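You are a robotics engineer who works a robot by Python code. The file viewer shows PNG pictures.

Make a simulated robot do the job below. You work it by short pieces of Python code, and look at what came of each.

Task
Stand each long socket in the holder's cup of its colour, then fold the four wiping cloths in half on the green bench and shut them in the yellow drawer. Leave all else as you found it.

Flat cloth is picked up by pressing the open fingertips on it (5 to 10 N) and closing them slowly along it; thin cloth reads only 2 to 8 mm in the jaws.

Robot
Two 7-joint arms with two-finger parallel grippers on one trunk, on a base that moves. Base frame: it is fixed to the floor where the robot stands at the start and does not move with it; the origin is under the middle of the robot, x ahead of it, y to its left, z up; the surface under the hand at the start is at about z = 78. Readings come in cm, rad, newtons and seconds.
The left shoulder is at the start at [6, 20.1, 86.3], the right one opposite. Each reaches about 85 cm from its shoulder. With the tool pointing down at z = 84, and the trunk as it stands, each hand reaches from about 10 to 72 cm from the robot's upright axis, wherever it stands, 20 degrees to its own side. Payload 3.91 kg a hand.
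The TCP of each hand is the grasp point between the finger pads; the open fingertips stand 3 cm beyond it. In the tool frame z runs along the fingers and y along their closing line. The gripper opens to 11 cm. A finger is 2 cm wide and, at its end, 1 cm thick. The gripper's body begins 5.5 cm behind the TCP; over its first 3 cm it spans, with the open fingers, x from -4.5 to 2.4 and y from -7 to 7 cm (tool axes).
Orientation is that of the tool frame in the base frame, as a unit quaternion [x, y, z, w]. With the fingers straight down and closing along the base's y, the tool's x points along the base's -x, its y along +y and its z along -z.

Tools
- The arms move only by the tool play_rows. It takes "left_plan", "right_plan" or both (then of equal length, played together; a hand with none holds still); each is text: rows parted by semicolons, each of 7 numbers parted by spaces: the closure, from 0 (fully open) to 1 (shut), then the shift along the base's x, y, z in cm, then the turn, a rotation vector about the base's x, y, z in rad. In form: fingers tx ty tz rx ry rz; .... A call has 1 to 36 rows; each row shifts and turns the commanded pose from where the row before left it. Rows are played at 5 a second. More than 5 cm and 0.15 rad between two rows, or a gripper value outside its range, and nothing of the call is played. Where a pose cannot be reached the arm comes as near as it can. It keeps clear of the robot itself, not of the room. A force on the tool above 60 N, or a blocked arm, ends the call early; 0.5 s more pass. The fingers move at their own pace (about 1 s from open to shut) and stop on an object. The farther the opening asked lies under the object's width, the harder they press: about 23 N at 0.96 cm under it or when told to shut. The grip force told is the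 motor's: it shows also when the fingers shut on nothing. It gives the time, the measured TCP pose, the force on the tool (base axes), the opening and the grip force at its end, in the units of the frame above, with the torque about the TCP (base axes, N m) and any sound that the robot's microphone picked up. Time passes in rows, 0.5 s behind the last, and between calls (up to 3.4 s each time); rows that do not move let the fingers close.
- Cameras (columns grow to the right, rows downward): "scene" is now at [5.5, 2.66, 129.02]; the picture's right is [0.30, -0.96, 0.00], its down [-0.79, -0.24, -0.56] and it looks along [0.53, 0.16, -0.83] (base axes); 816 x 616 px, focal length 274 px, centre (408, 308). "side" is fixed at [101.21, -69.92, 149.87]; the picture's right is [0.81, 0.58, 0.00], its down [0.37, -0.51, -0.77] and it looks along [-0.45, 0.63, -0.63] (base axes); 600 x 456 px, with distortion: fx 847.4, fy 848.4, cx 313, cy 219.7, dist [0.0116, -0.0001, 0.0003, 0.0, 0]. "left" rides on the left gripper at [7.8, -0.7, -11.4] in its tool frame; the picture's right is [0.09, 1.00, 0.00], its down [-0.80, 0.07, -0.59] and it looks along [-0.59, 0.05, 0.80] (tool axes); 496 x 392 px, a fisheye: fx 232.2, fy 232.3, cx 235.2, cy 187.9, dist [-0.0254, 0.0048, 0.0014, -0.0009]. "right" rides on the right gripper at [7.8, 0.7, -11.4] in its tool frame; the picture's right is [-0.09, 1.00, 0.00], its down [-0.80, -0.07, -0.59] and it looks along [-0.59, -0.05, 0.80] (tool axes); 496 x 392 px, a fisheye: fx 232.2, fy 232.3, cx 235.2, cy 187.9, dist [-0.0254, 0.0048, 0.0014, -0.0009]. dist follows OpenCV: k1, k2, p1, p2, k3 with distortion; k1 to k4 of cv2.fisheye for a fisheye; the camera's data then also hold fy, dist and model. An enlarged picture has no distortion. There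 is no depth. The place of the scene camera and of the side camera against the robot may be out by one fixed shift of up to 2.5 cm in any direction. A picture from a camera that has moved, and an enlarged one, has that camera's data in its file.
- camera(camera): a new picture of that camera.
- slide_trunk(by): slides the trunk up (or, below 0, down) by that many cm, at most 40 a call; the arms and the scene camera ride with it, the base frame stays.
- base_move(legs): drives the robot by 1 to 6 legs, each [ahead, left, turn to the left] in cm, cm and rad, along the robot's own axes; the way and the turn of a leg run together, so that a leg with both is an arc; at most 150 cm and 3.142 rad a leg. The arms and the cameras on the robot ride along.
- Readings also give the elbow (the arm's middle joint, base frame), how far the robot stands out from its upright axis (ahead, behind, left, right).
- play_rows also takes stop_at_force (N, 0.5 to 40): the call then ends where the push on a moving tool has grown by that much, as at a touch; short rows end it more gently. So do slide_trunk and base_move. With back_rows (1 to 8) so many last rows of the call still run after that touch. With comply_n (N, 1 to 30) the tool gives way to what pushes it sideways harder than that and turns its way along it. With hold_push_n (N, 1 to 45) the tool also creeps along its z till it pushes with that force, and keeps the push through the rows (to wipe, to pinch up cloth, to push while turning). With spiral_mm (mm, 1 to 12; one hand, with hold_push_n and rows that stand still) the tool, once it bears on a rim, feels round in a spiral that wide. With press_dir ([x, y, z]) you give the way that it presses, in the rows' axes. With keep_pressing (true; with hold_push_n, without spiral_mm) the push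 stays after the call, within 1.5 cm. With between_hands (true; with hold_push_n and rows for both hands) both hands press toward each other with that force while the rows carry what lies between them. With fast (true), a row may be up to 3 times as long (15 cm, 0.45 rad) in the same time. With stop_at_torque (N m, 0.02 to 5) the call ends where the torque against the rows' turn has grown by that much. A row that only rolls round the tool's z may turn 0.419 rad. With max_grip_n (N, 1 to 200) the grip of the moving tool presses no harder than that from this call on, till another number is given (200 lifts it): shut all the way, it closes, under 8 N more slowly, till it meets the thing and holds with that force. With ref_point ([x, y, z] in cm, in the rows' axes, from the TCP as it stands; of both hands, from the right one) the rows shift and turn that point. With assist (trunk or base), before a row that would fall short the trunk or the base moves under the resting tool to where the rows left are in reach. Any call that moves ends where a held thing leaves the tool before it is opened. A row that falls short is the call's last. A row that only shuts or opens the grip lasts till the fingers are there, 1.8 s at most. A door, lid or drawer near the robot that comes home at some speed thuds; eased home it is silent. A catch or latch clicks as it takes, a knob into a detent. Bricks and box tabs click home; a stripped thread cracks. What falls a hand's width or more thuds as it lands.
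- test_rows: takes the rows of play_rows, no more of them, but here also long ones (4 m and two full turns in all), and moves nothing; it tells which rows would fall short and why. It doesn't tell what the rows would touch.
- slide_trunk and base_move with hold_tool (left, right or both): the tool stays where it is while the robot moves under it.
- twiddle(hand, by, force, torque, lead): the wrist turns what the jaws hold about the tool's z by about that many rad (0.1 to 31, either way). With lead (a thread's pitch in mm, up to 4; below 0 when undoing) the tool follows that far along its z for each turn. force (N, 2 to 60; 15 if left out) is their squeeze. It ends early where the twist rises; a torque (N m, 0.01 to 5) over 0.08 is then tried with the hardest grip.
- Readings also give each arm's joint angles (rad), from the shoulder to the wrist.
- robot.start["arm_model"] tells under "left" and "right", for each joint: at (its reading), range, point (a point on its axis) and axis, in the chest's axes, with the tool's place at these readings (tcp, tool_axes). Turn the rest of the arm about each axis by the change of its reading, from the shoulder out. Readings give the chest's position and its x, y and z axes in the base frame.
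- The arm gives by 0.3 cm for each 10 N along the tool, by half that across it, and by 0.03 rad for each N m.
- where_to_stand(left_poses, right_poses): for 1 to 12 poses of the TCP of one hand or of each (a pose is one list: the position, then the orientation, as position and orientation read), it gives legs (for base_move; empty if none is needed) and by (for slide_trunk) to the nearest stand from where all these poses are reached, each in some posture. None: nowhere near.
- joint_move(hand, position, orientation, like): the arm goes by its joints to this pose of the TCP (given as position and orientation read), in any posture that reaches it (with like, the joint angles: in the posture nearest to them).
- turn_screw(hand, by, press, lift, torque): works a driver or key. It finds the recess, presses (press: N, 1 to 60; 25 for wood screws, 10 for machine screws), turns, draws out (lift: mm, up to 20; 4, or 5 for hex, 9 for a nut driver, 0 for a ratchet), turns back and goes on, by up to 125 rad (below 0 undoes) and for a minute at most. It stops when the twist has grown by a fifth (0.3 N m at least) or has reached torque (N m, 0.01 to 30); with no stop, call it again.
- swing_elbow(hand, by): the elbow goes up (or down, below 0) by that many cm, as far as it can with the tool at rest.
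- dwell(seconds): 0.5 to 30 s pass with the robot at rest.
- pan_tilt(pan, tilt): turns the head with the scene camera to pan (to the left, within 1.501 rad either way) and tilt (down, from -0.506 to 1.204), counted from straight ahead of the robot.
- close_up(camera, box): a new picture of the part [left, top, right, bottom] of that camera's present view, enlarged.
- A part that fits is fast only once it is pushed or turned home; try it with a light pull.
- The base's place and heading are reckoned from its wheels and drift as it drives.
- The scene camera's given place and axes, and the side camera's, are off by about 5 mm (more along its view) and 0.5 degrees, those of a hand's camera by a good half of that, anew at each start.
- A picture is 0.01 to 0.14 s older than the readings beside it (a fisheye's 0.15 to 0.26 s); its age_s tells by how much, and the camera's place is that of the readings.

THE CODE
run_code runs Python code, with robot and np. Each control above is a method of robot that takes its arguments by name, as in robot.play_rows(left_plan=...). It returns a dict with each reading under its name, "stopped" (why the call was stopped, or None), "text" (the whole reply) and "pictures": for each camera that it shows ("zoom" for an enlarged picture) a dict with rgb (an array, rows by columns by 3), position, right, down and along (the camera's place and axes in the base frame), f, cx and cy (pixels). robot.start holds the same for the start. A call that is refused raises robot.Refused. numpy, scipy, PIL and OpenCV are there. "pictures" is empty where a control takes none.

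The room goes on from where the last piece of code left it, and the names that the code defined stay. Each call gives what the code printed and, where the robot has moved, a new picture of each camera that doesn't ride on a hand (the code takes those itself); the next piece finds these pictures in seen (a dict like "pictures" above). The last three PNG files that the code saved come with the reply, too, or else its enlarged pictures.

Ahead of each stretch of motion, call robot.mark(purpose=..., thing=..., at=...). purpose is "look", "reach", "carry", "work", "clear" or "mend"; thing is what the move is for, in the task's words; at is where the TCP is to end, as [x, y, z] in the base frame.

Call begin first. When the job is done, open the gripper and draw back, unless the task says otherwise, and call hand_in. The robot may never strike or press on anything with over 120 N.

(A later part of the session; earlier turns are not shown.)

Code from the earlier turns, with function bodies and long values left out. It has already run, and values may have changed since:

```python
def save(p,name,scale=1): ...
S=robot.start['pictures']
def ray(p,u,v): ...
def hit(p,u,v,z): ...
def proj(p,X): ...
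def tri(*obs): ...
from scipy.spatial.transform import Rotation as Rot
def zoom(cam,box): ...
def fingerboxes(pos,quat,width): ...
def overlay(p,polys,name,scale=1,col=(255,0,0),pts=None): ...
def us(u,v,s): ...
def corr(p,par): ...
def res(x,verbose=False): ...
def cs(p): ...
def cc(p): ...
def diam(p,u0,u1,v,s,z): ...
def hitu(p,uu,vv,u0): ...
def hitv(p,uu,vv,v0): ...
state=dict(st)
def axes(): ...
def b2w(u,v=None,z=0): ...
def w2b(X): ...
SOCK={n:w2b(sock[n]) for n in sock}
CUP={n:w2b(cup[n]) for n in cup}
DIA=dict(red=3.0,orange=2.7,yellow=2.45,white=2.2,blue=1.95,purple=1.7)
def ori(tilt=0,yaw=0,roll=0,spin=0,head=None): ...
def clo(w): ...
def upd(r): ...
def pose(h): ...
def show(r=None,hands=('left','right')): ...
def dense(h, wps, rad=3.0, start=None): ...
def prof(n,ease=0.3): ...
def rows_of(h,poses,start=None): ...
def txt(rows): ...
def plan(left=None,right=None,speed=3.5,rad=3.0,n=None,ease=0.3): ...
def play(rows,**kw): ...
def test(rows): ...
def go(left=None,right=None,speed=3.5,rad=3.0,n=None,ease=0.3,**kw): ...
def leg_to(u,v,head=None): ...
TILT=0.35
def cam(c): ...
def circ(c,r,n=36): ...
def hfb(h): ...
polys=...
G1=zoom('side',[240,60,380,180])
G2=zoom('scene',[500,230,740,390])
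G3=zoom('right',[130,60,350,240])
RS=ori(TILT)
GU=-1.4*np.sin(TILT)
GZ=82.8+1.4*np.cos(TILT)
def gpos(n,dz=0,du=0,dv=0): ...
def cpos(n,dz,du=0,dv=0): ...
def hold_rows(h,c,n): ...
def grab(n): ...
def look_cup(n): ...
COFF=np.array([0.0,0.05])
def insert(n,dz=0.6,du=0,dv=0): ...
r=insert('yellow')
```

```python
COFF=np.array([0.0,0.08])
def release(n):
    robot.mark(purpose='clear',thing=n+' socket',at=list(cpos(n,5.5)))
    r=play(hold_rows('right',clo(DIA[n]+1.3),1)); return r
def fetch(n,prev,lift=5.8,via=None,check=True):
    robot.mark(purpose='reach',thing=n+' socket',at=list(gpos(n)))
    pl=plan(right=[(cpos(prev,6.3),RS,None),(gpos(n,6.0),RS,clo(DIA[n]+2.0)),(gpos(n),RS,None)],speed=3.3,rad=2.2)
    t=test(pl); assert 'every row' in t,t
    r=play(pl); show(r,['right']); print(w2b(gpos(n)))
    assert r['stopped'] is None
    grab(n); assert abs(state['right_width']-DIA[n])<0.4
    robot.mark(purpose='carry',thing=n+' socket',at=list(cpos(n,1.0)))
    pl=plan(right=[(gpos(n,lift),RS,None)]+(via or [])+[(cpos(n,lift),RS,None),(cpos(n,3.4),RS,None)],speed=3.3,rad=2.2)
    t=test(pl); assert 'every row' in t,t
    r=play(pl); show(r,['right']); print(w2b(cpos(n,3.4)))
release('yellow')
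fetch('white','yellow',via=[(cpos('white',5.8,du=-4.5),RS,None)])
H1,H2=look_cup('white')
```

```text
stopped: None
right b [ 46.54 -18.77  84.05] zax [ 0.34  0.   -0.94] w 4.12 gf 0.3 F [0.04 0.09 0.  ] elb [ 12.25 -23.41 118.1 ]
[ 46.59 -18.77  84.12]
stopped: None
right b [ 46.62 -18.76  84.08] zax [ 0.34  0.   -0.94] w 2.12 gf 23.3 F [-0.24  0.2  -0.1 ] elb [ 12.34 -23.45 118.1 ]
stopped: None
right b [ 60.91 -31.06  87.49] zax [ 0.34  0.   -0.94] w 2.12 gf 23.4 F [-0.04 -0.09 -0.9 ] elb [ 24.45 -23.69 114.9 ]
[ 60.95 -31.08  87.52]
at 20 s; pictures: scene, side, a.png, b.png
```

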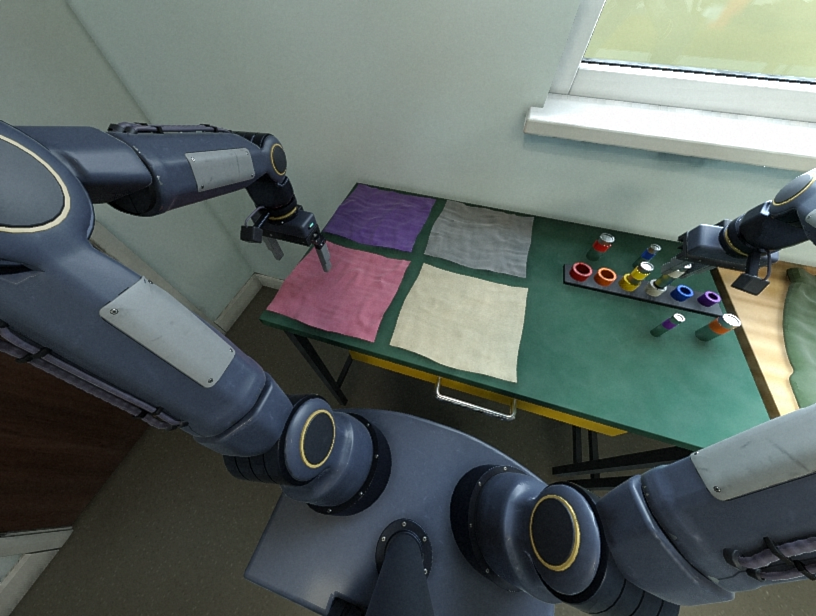

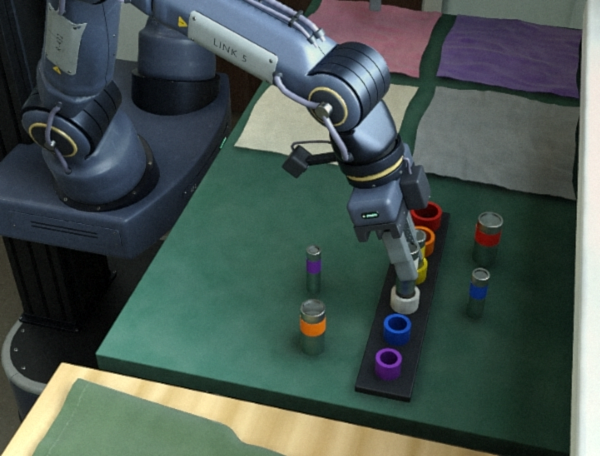

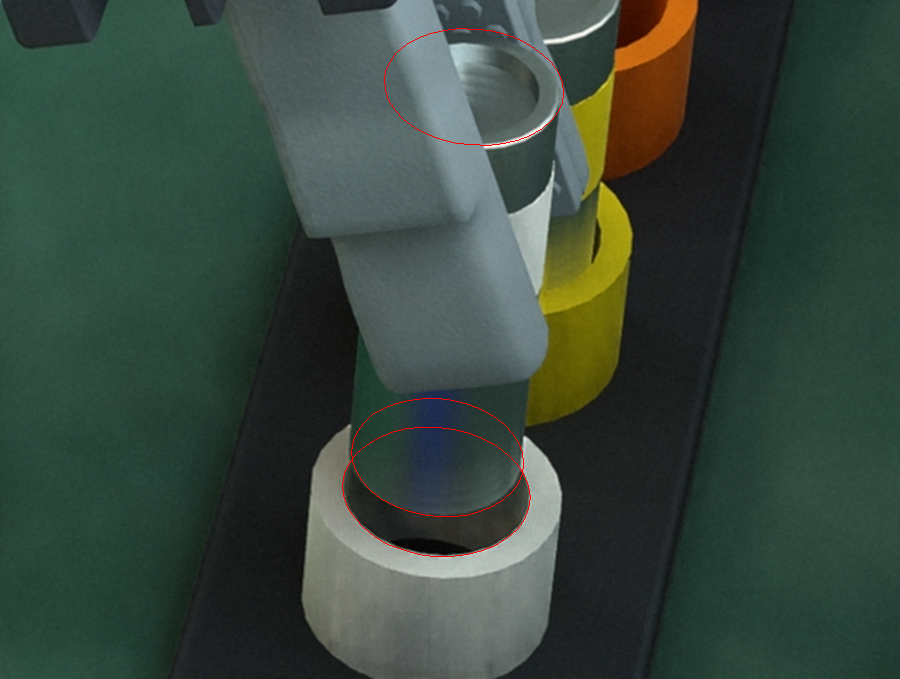

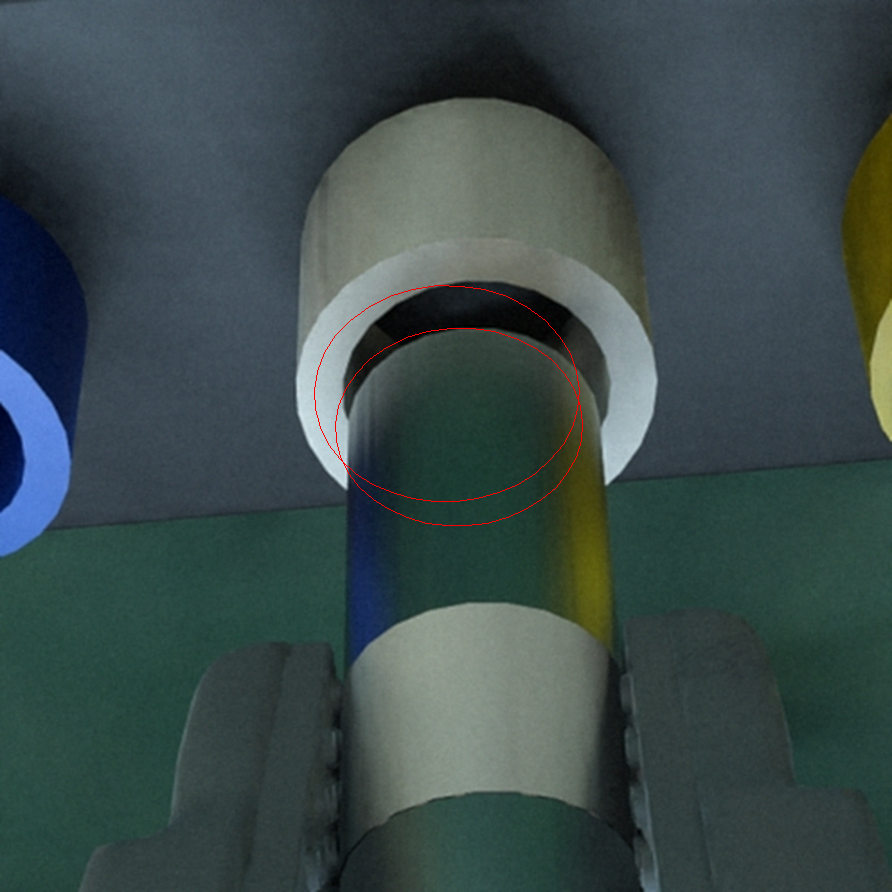

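```python
COFF=np.array([0.0,0.12])
r=insert('white',dz=0.75)
assert pose('right')[0][2]-GZ<1.25
release('white')
CUP['white'][1]+=0.12; CUP['blue'][1]+=0.17; CUP['purple'][1]+=0.22; SOCK['blue'][1]+=0.12; SOCK['purple'][1]+=0.12; SOCK['orange'][1]+=0.18
COFF=np.array([0.0,0.0])
fetch('blue','white',lift=5.5,via=[(cpos('blue',5.5,du=4),RS,None)])
H1,H2=look_cup('blue')
```

```text
stopped: None
right b [ 60.92 -31.05  85.07] zax [ 0.34  0.   -0.94] w 2.12 gf 23.1 F [-0.42  0.59  4.2 ] elb [ 25.05 -23.81 114.5 ]
dz 0.9548782020136599
stopped: None
right b [ 69.05 -29.46  83.82] zax [ 0.34 -0.   -0.94] w 3.92 gf 0.1 F [-0.07 -0.19  0.1 ] elb [ 32.22 -22.7  109.9 ]
[ 69.   -29.52  84.12]
stopped: None
right b [ 69.02 -29.39  83.81] zax [ 0.33  0.   -0.94] w 1.88 gf 22.7 F [-0.16 -0.15  0.  ] elb [ 32.22 -22.7  110.  ]
stopped: None
right b [ 60.99 -36.23  87.56] zax [ 0.34 -0.01 -0.94] w 1.88 gf 22.8 F [-0.16 -0.15 -0.8 ] elb [ 25.24 -25.27 113.7 ]
[ 60.97 -36.2   87.52]
at 28 s; pictures: scene, side, a.png, b.png
```

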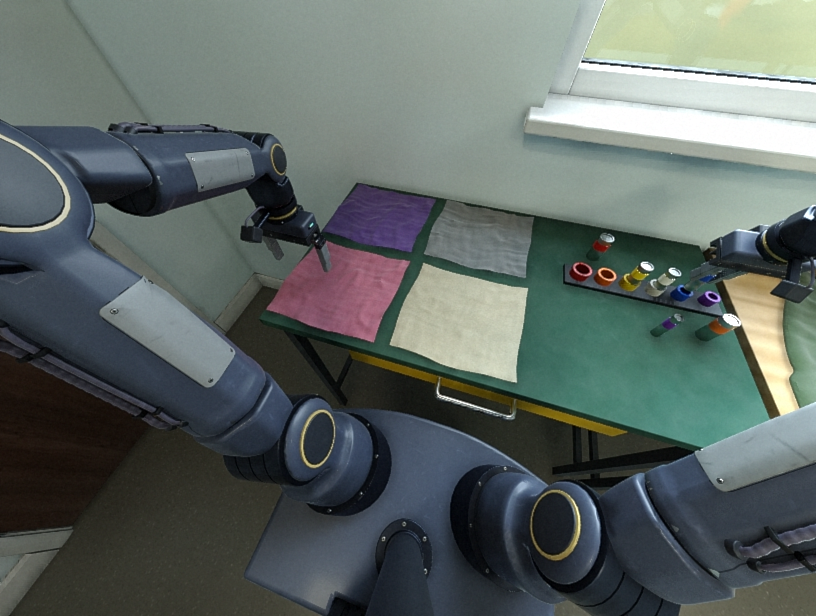

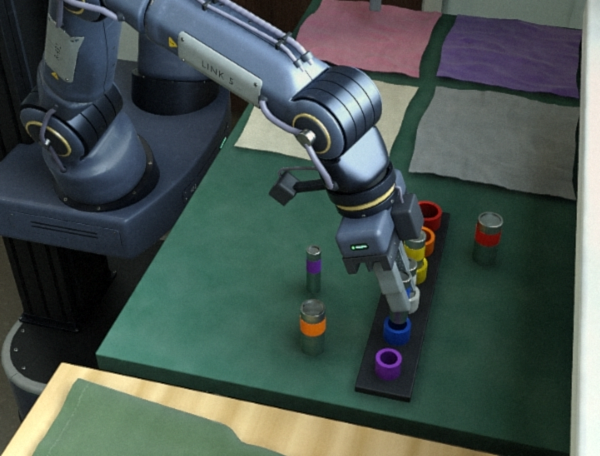

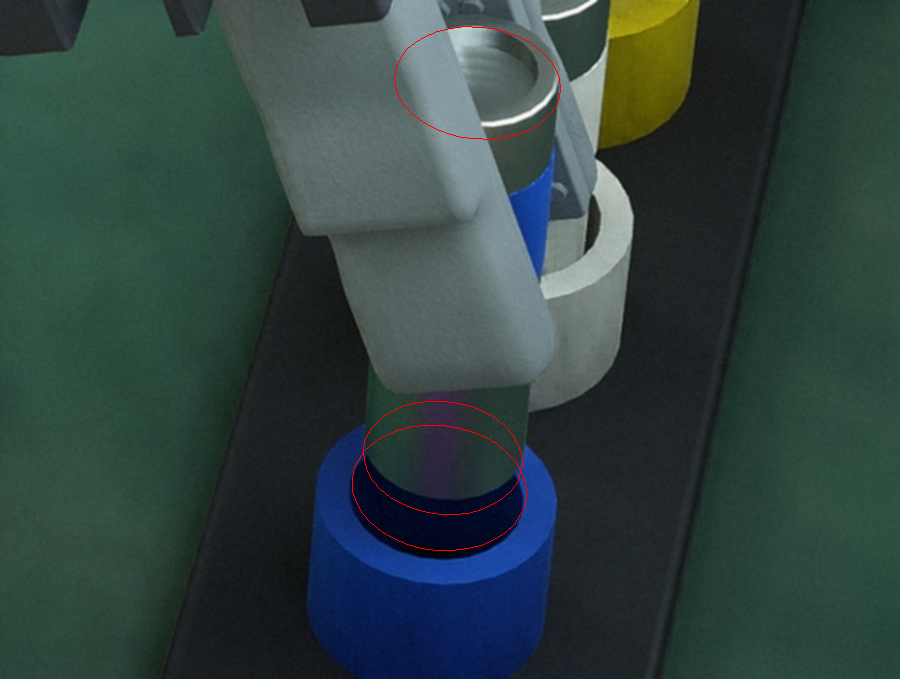

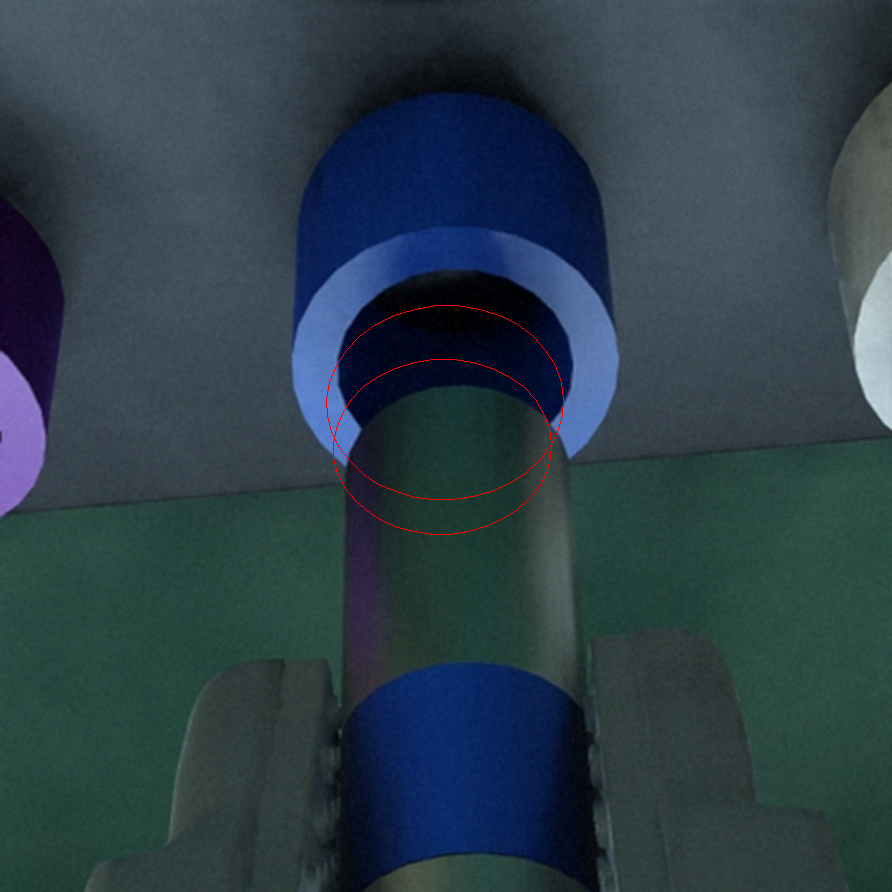

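```python
H1,H2=look_cup('blue'); show(None,['right']); print(state['right_orientation'],(pose('right')[1]*RS.inv()).as_rotvec()*57.3, H2['position'],H2['age_s'])
print(w2b(H2['position']), state['chest position'])
```

```text
right b [ 60.99 -36.23  87.56] zax [ 0.34 -0.01 -0.94] w 1.88 gf 22.8 F [-0.16 -0.15 -0.8 ] elb [ 25.24 -25.27 113.7 ]
[-0.178, 0.968, 0.029, 0.172] [-0.26 -0.14 -0.13] [ 59.09 -15.36  95.54] 0.219
[ 49.71 -35.44  95.54] [1.42, 9.04, 86.3]
at 28 s; pictures: a.png, b.png
```

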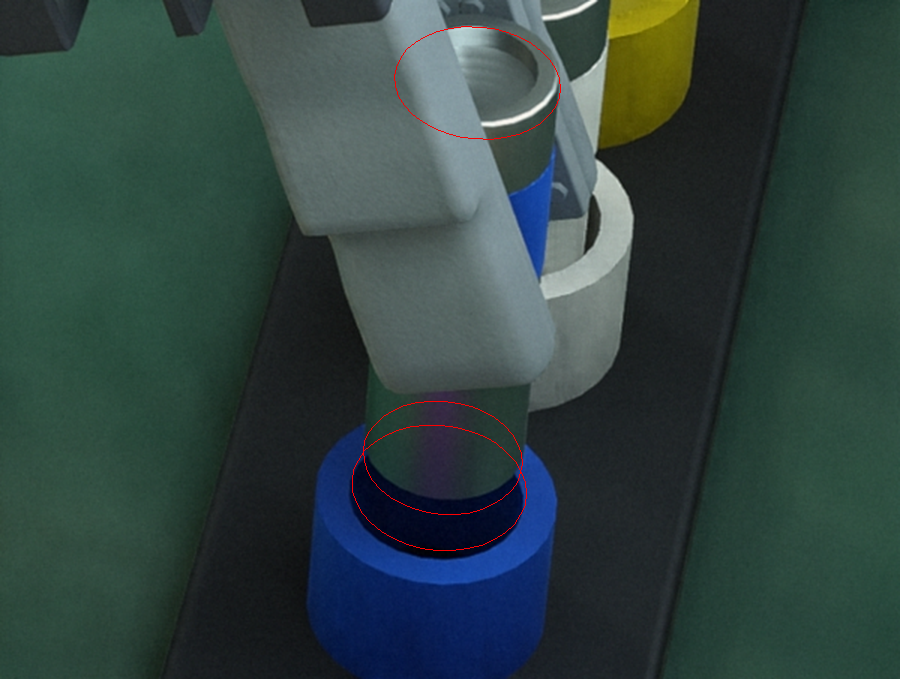

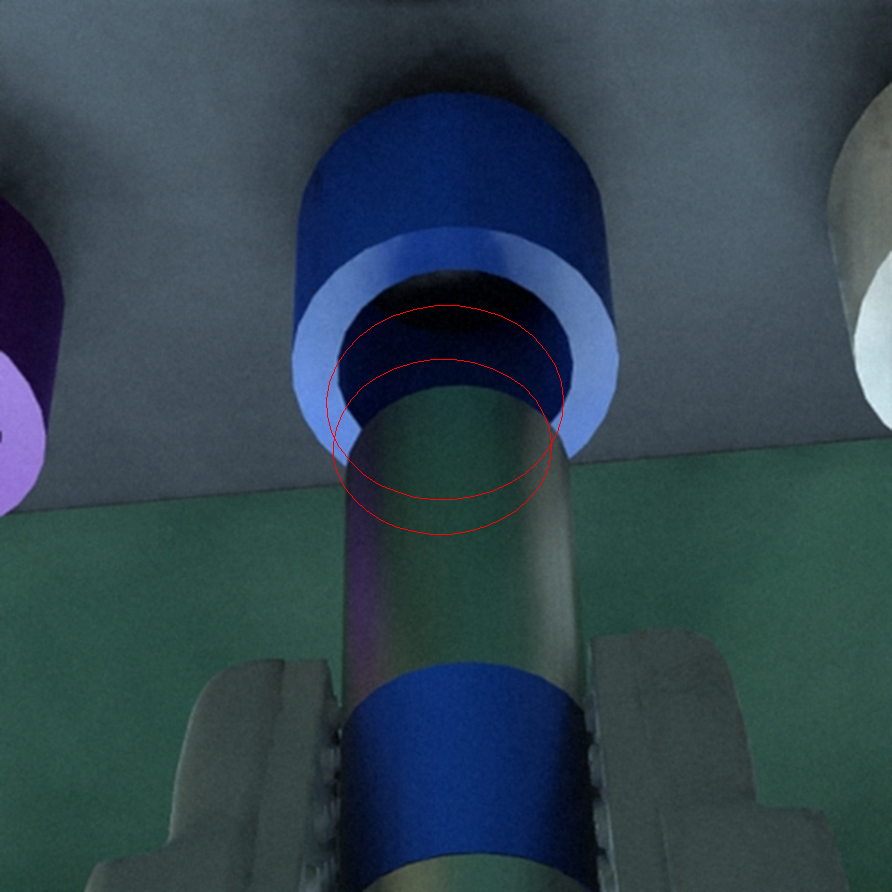

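```python
r=insert('blue',dz=0.62,du=-0.04,dv=-0.05)
assert pose('right')[0][2]-GZ<1.0
CUP['blue'][1]-=0.05; CUP['purple'][1]-=0.07
release('blue'); show(None,['right'])
GDZ={}
def grab(n):
    r=play(hold_rows('right',clo(DIA[n]-1.2),1)); show(r,['right']); GDZ[n]=pose('right')[0][2]-GZ; return r
# purple: pass between the orange socket and the holder
fetch('purple','blue',lift=7.6)
H1,H2=look_cup('purple')
```

```text
stopped: None
right b [ 60.93 -36.32  84.81] zax [ 0.35  0.01 -0.94] w 1.88 gf 23.4 F [-0.24  0.2   0.7 ] elb [ 25.69 -25.77 113.2 ]
dz 0.694878202013669
right b [ 60.89 -36.26  84.71] zax [ 0.35  0.01 -0.94] w 3.27 gf 0.0 F [0.  0.  0.2] elb [ 25.69 -25.77 113.2 ]
stopped: None
right b [ 49.83 -30.34  84.12] zax [ 0.34 -0.   -0.94] w 3.58 gf 0.0 F [ 0.07  0.19 -0.1 ] elb [ 15.6  -24.16 117.5 ]
[ 49.84 -30.36  84.12]
stopped: None
right b [ 49.83 -30.38  84.14] zax [ 0.34 -0.   -0.94] w 1.65 gf 22.8 F [-0.24  0.2  -0.1 ] elb [ 15.6  -24.16 117.5 ]
stopped: None
right b [ 61.05 -41.38  87.5 ] zax [ 0.35 -0.   -0.94] w 1.65 gf 23.2 F [ 0.07  0.19 -0.3 ] elb [ 26.53 -26.94 112.1 ]
[ 60.98 -41.41  87.52]
at 36 s; pictures: scene, side, a.png, b.png
```

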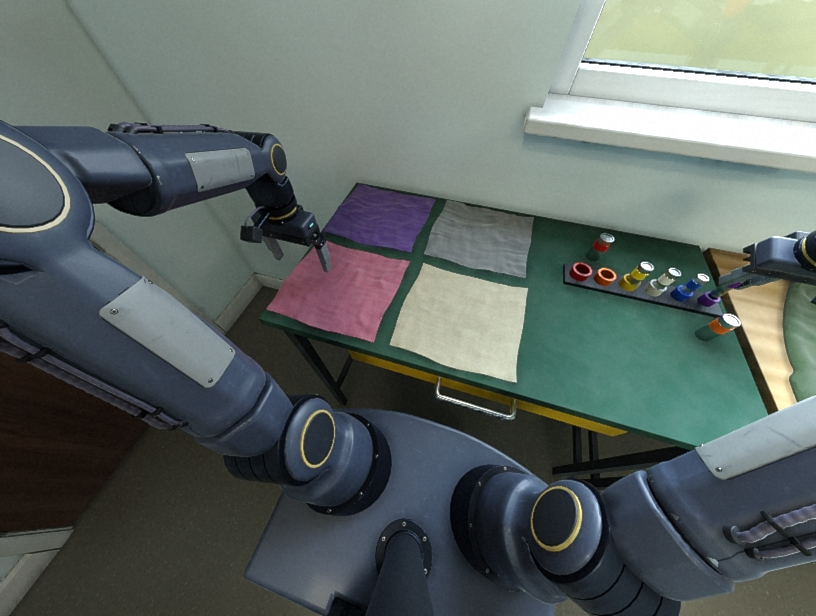

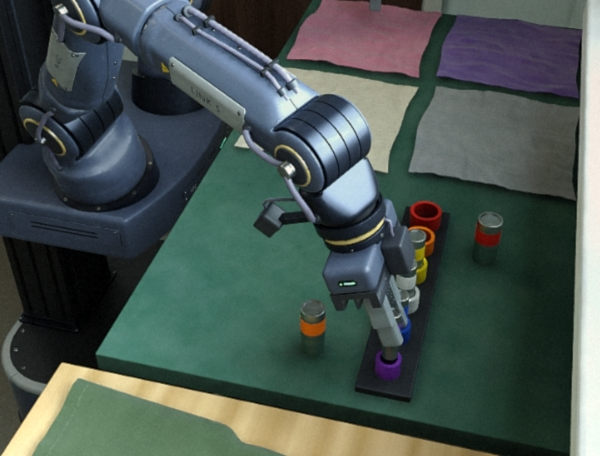

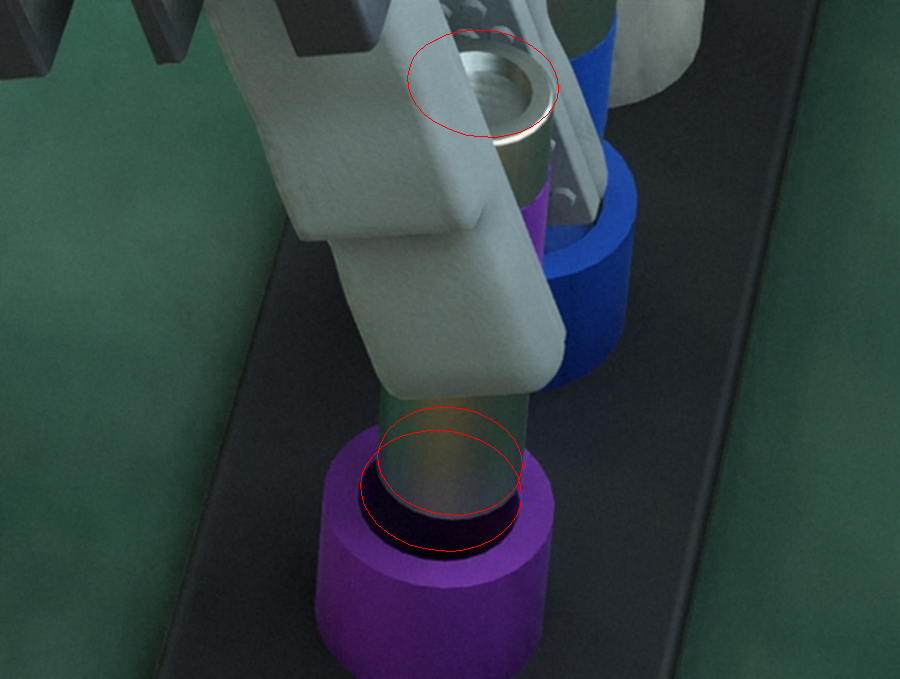

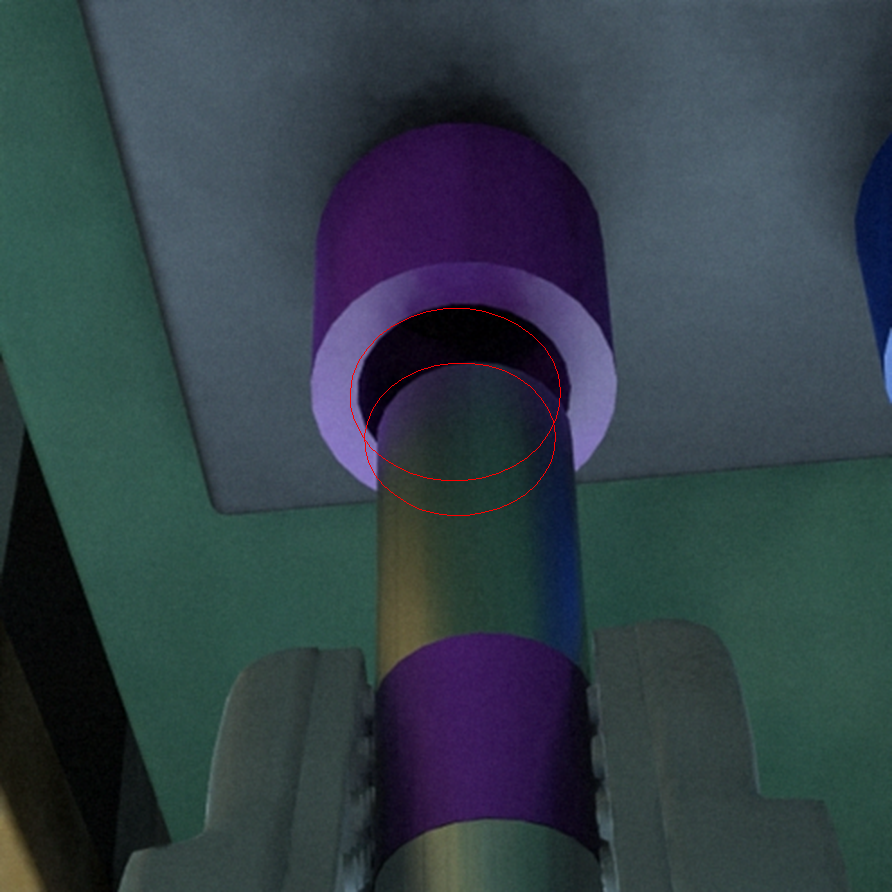

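```python
r=insert('purple',dz=GDZ['purple']+0.92,du=-0.03,dv=-0.055)
assert pose('right')[0][2]-GZ<1.25
release('purple')
CUP['orange'][1]+=0.05; CUP['red'][1]+=0.03
fetch('orange','purple',lift=5.5,via=[(cpos('orange',5.5,du=-5.5,dv=-1.5),RS,None)])
H1,H2=look_cup('orange')
```

```text
stopped: None
right b [ 60.95 -41.49  85.13] zax [ 0.34  0.01 -0.94] w 1.65 gf 22.9 F [0.11 0.28 0.3 ] elb [ 26.89 -27.4  111.7 ]
dz 1.0148782020136622
stopped: None
right b [ 52.16 -39.44  84.13] zax [ 0.34  0.   -0.94] w 4.75 gf 0.0 F [-0.06  0.13  0.  ] elb [ 19.57 -26.11 115.7 ]
[ 52.17 -39.48  84.12]
stopped: None
right b [ 52.17 -39.45  84.17] zax [ 0.34 -0.   -0.94] w 2.62 gf 22.7 F [-0.65 -0.29 -0.1 ] elb [ 19.57 -26.11 115.7 ]
stopped: None
right b [ 60.93 -20.65  87.48] zax [ 0.34  0.   -0.94] w 2.62 gf 23.3 F [ 0.07  0.19 -1.3 ] elb [ 23.91 -21.77 115.8 ]
[ 60.92 -20.71  87.52]
at 45 s; pictures: scene, side, a.png, b.png
```

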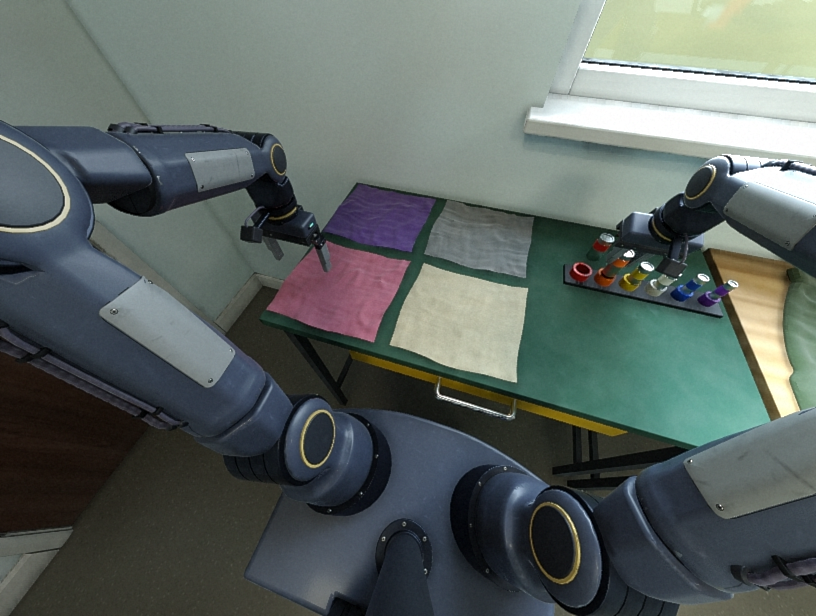

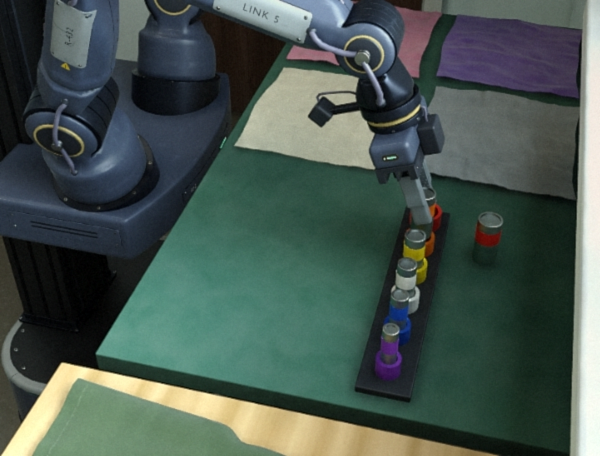

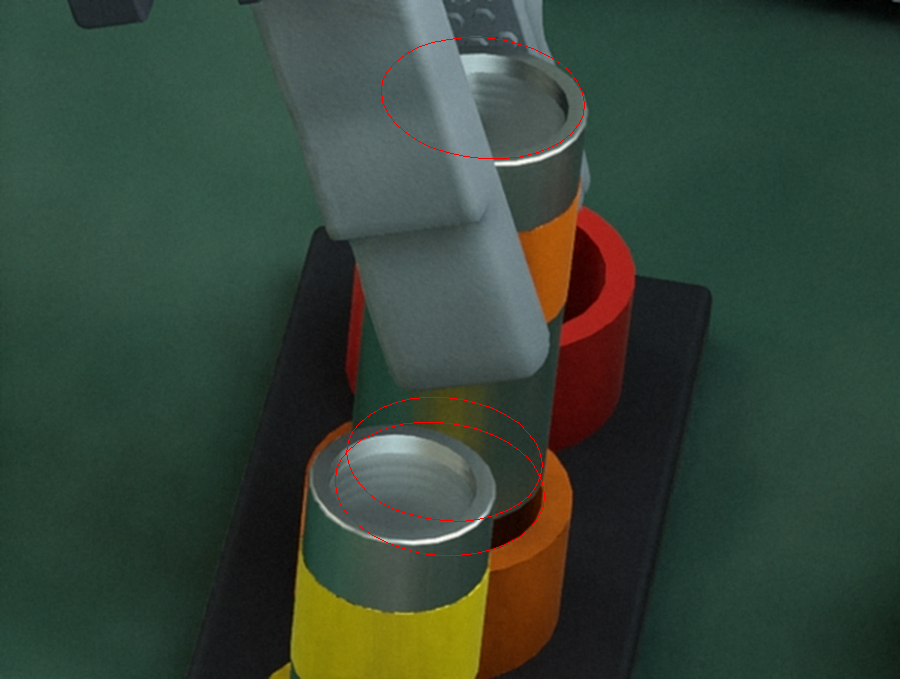

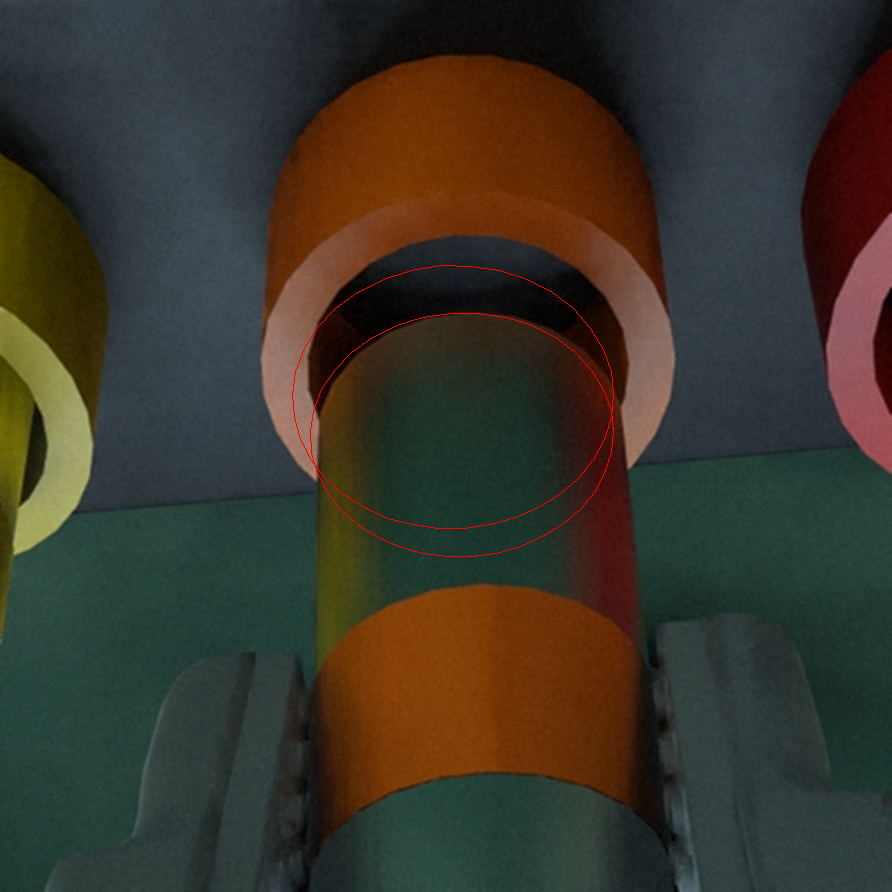

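```python
r=insert('orange',dz=GDZ['orange']+0.92,du=-0.06,dv=0.04)
assert pose('right')[0][2]-GZ<1.25
release('orange')
SOCK['red'][1]+=0.08
fetch('red','orange',lift=5.5,via=[(cpos('red',5.5,du=4),RS,None)])
H1,H2=look_cup('red')
```

```text
stopped: None
right b [ 60.9  -20.72  85.16] zax [ 0.34 -0.   -0.94] w 2.62 gf 23.0 F [-0.32  0.01  0.7 ] elb [ 24.57 -21.7  115.5 ]
dz 1.0448782020136633
stopped: None
right b [ 69.04 -19.43  84.07] zax [ 0.35 -0.01 -0.94] w 5.0 gf 0.0 F [0.07 0.19 0.1 ] elb [ 31.64 -20.01 111.5 ]
[ 69.07 -19.47  84.12]
stopped: None
right b [ 69.04 -19.43  84.09] zax [ 0.34 -0.   -0.94] w 2.95 gf 22.6 F [0.01 0.32 0.3 ] elb [ 31.64 -20.01 111.5 ]
stopped: stopped in row 8 (right hand): the held thing left the tool; the commanded pose is now the measured one
right b [ 60.87 -15.5   87.58] zax [ 0.35  0.01 -0.94] w 1.8 gf 0.1 F [0.04 0.09 0.  ] elb [ 24.14 -20.04 116.2 ]
[ 60.9  -15.51  87.52]
at 53 s; pictures: scene, side, a.png, b.png
```

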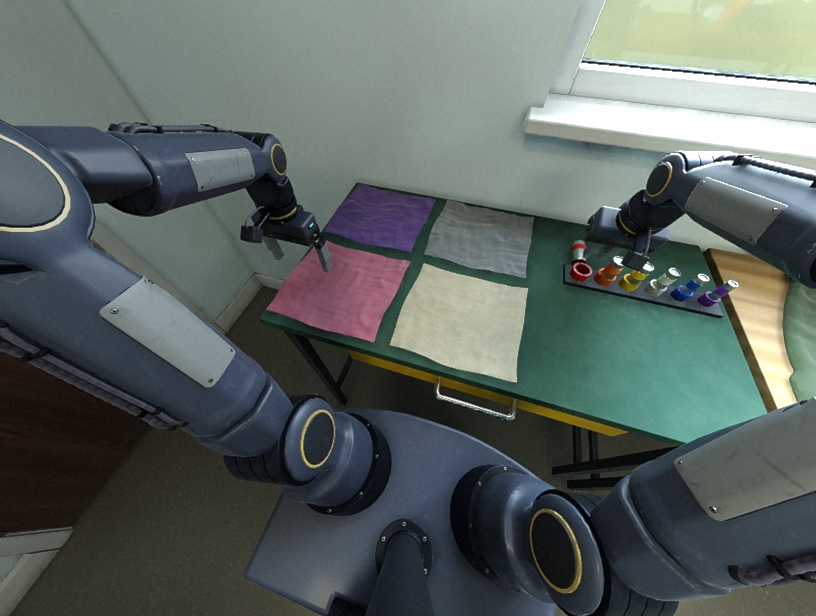

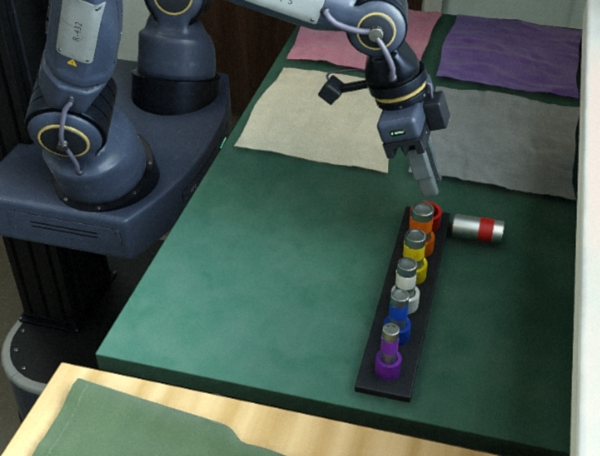

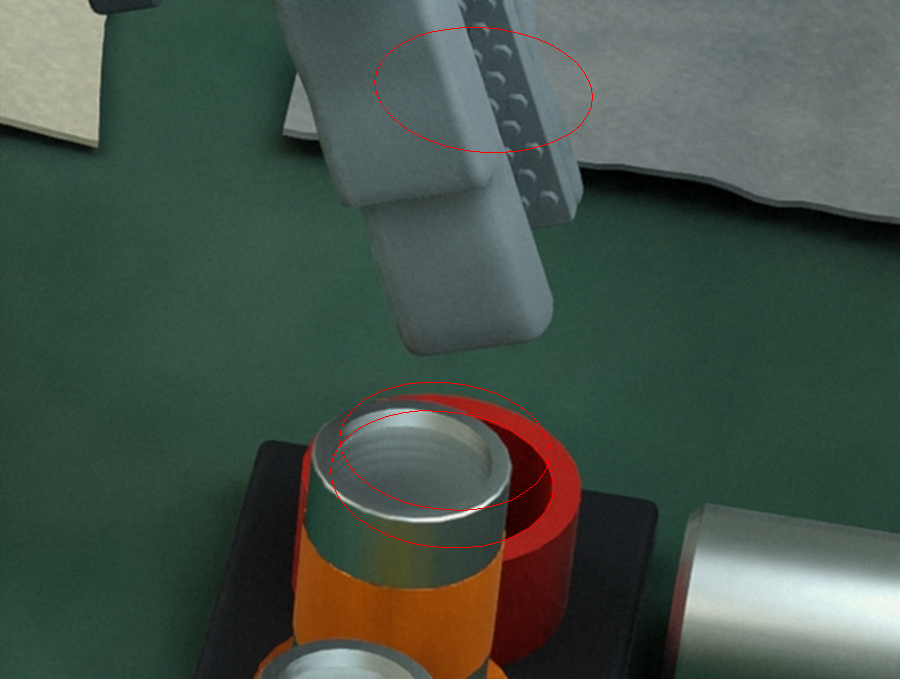

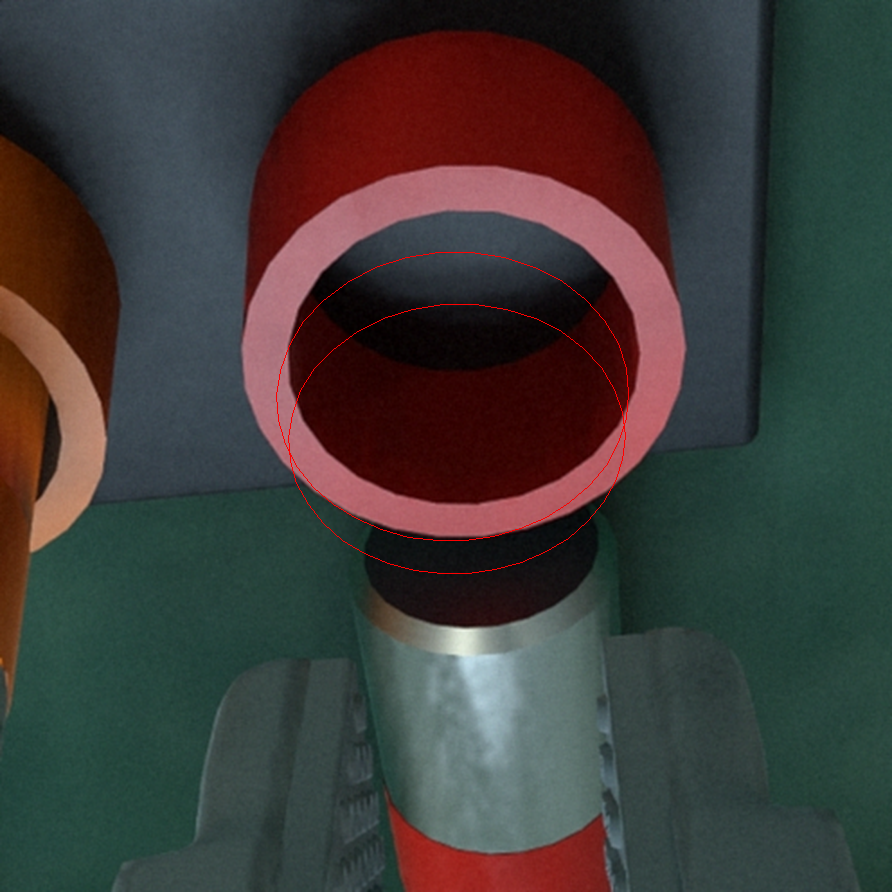

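```python
print(r['text'])
J1=zoom('side',[420,190,520,266]); save(J1,'a.png',1.5)
J2=zoom('scene',[550,225,630,285]); save(J2,'b.png',1.1)
J3=zoom('right',[150,100,320,235]); save(J3,'c.png',1.8)
```

```text
clock: 47.0
left_position: [24.42, 57.68, 84.83]
left_orientation: [-0.183, 0.983, -0.001, -0.001]
left_force: [0.1, 0.2, 0.1]
left_wrist_torque: [-0.03, 0.02, 0.01]
left_width: 11.0
left_grasp_force: 0.1
left_joint angles: [0.199, 0.138, -0.087, 1.751, -0.351, 1.175, -0.162]
left_elbow: [-0.6, 43.1, 117.5]
right_position: [64.28, 2.38, 85.16]
right_orientation: [-0.176, 0.969, 0.031, 0.17]
right_force: [-0.3, -0.1, 0.7]
right_wrist_torque: [0.03, -0.02, -0.01]
right_width: 2.62
right_grasp_force: 23.0
right_joint angles: [-0.072, 0.431, -0.161, 1.494, -0.321, 0.862, 0.051]
right_elbow: [30.7, -11.5, 115.5]
right joints allow a turn about the tool's z of: [3.84, -3.316]
trunk travel left (down, up): [-30.7, 28.3]
robot x, y, heading: [1.23, 8.97, 0.372]
stands out: [59.0, 29.0, 44.0, 36.0]
chest position: [1.4, 9.06, 86.31]
chest axes: [[0.9331, 0.3595, -0.0017], [-0.3595, 0.9331, -0.0002], [0.0016, 0.0008, 1.0]]
head pan, tilt: [0.3, 0.977]
at 53 s; pictures: a.png, b.png, c.png
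```

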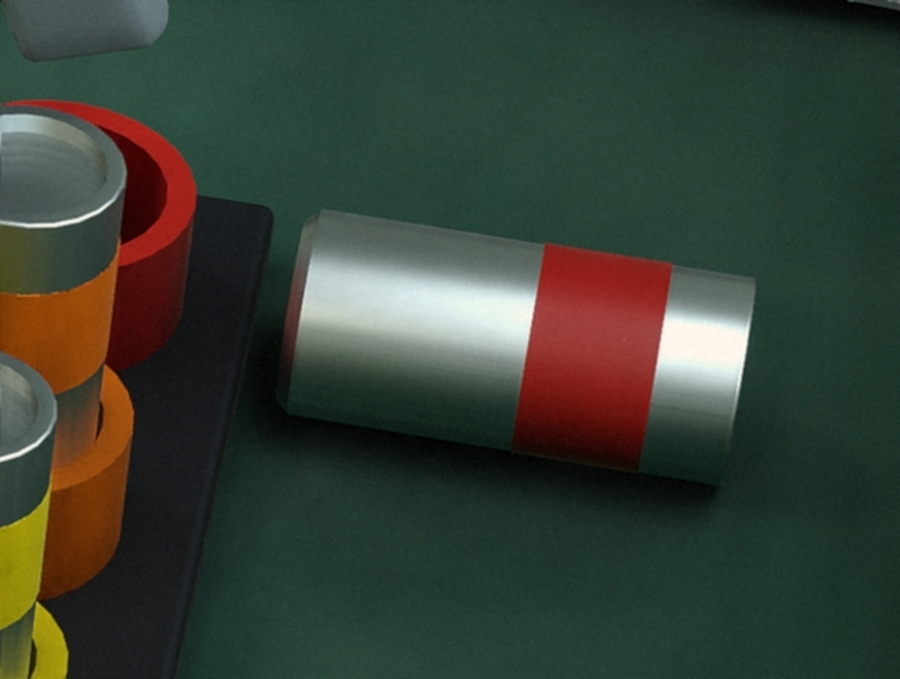

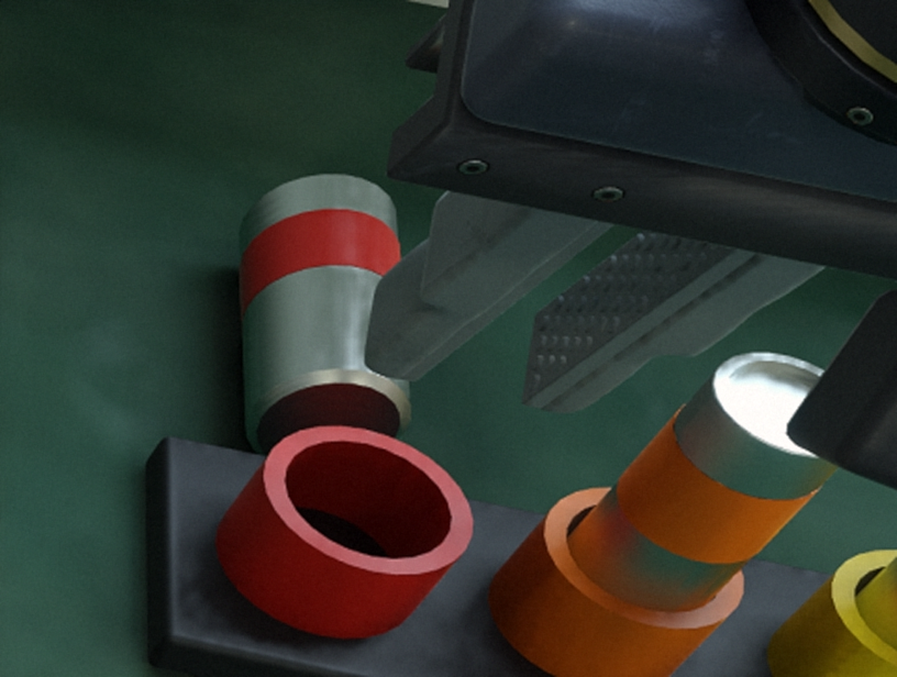

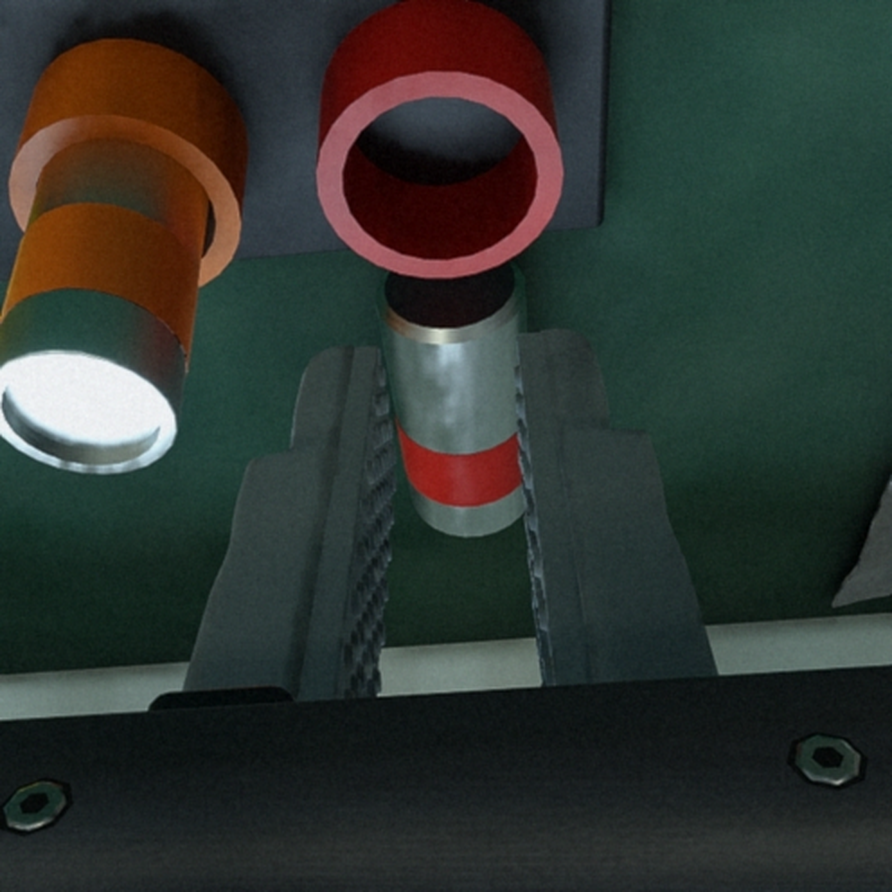

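```python
T_=w2b(hit(cs(J1),*us(737.5,382.5,1.5),79.5)); B_=w2b(hit(cs(J1),*us(290,310,1.5),79.5)); print(T_,B_,np.linalg.norm(T_-B_))
print(w2b(hit(cc(J2),*us(329,425,1.1),79.5)),w2b(hit(cc(J2),*us(320,232,1.1),79.5)))
print(w2b(hit(J3,*us(449,285,1.8),79.5)),w2b(hit(J3,*us(466,500,1.8),79.5)))
d=(T_-B_)/np.linalg.norm(T_-B_); yawR=np.arctan2(d[1],d[0]); print(yawR)
Gp=T_-1.15*d+[0,0.1,0]
pick=np.array([Gp[0],Gp[1],81.35])
wp=[(b2w(61.5,-15.3,90.2),ori(0.3,spin=0.35),clo(2.5)),
    (b2w(63.3,-15.3,90.2),ori(0.15,spin=1.7),clo(4.0)),
    (b2w(65.2,-15.3,88.5),ori(0.03,spin=2.8),clo(5.2)),
    (b2w(66.3,pick[1],84.8),ori(0,yaw=yawR,spin=np.pi),None),
    (b2w(pick[0],pick[1],83.6),None,None),
    (b2w(pick),None,None)]
plA=plan(right=wp,speed=3.2,rad=1.5,ease=0.15); print(len(plA['right']),np.abs(np.array(plA['right'])[:,4:]).max(0))
def tp(u,v,z,t,yaw=0): return (b2w(u,v,z),ori(t,yaw=yaw,spin=np.pi),None)
cv_=CUP['red'][1]; cu_=CUP['red'][0]-1.85
wp2=[tp(pick[0],pick[1],83.8,0.03,yawR),tp(69.3,cv_+0.3,86.5,0.3),tp(66,cv_+0.3,88.6,0.8),tp(62,cv_+0.2,88.6,1.25),tp(cu_,cv_,88,np.pi/2),tp(cu_,cv_,84.1,np.pi/2)]
f,L=dense('right',wp2,1.5,start=(b2w(pick),ori(0,yaw=yawR,spin=np.pi),0.9))
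rowsB=rows_of('right',[f(t*L) for t in np.linspace(0,1,13)[1:]],start=(b2w(pick),ori(0,yaw=yawR,spin=np.pi)))
f,L=dense('right',wp,1.5)
rowsA=rows_of('right',[f(t*L) for t in np.linspace(0,1,15)[1:]])
print(test({'right':rowsA+rowsB}))
```

```text
[ 71.29 -15.78  79.5 ] [ 64.92 -15.8   79.5 ] 6.379377739003617
[ 64.91 -15.46  79.5 ] [ 71.   -15.45  79.5 ]
[ 64.38 -15.47  79.5 ] [ 71.42 -15.61  79.5 ]
0.0024232788806598728
31 [0.04 0.01 0.13]
right hand would fall short: row 25, 26 (row 25: joint 5 at its end (1 is at the shoulder); short by 1.0 cm and 0.122 rad; another posture of the arm reaches the last pose; with assist the robot looks for a place from which the rows are in reach)
at 53 s; pictures: scene, side
```

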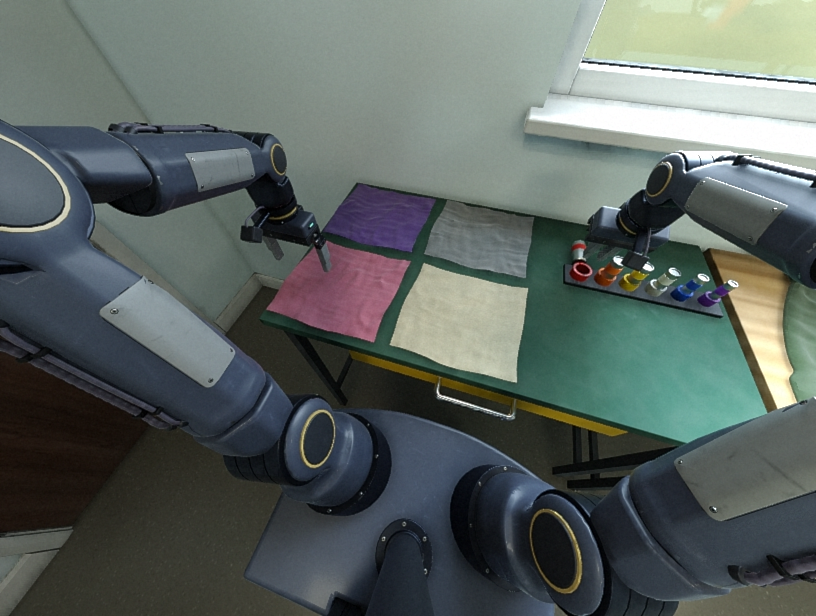

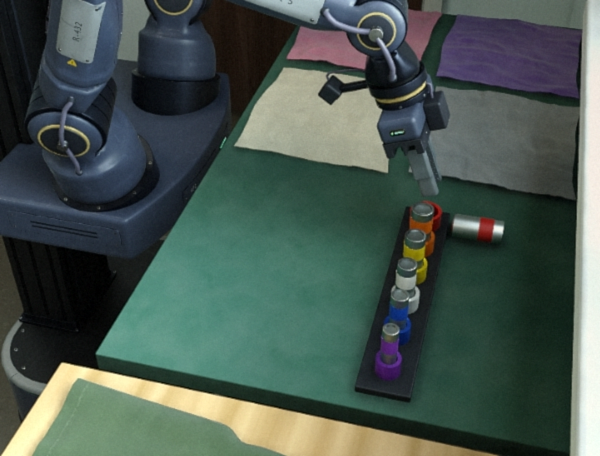

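```python
AM=robot.start['arm_model']
def fk(h,q):
    m=AM[h]; R=np.eye(3); t=np.zeros(3); pts=[]
    for i in range(7):
        a=np.array(m['axis'][i]); p=np.array(m['point'][i]); pts.append(R@p+t)
        Ri=Rot.from_rotvec(a/np.linalg.norm(a)*(q[i]-m['at'][i])).as_matrix()
        t=t+R@(p-Ri@p); R=R@Ri
    return R@np.array(m['tcp'])+t, R@np.array(m['tool_axes']).T, np.array(pts)
def mkB(yw):
    c,s=np.cos(yw),np.sin(yw); cu,cv=CUP['red'][:2]
    fu,fv=cu-1.85*c,cv-1.85*s
    return [tp(pick[0],pick[1],83.8,0.03,yawR),tp(69.3,cv+0.3,86.5,0.3,0.2*yw),tp(66,fv+0.3,88.6,0.8,0.7*yw),tp(62,fv+0.2,88.6,1.25,yw),tp(fu,fv,88,np.pi/2,yw),tp(fu,fv,84.1,np.pi/2,yw)]
for yw in (-0.5,-0.3,0.15,0.3,0.45):
    f,L=dense('right',mkB(yw),1.5,start=(b2w(pick),ori(0,yaw=yawR,spin=np.pi),0.9))
    rowsB=rows_of('right',[f(t*L) for t in np.linspace(0,1,21)[1:]],start=(b2w(pick),ori(0,yaw=yawR,spin=np.pi)))
    print(yw,test({'right':rowsA+rowsB}))
```

```text
-0.5 every row is in reach
-0.3 every row is in reach
0.15 every row is in reach
0.3 every row is in reach
0.45 every row is in reach
at 53 s; pictures: scene, side
```

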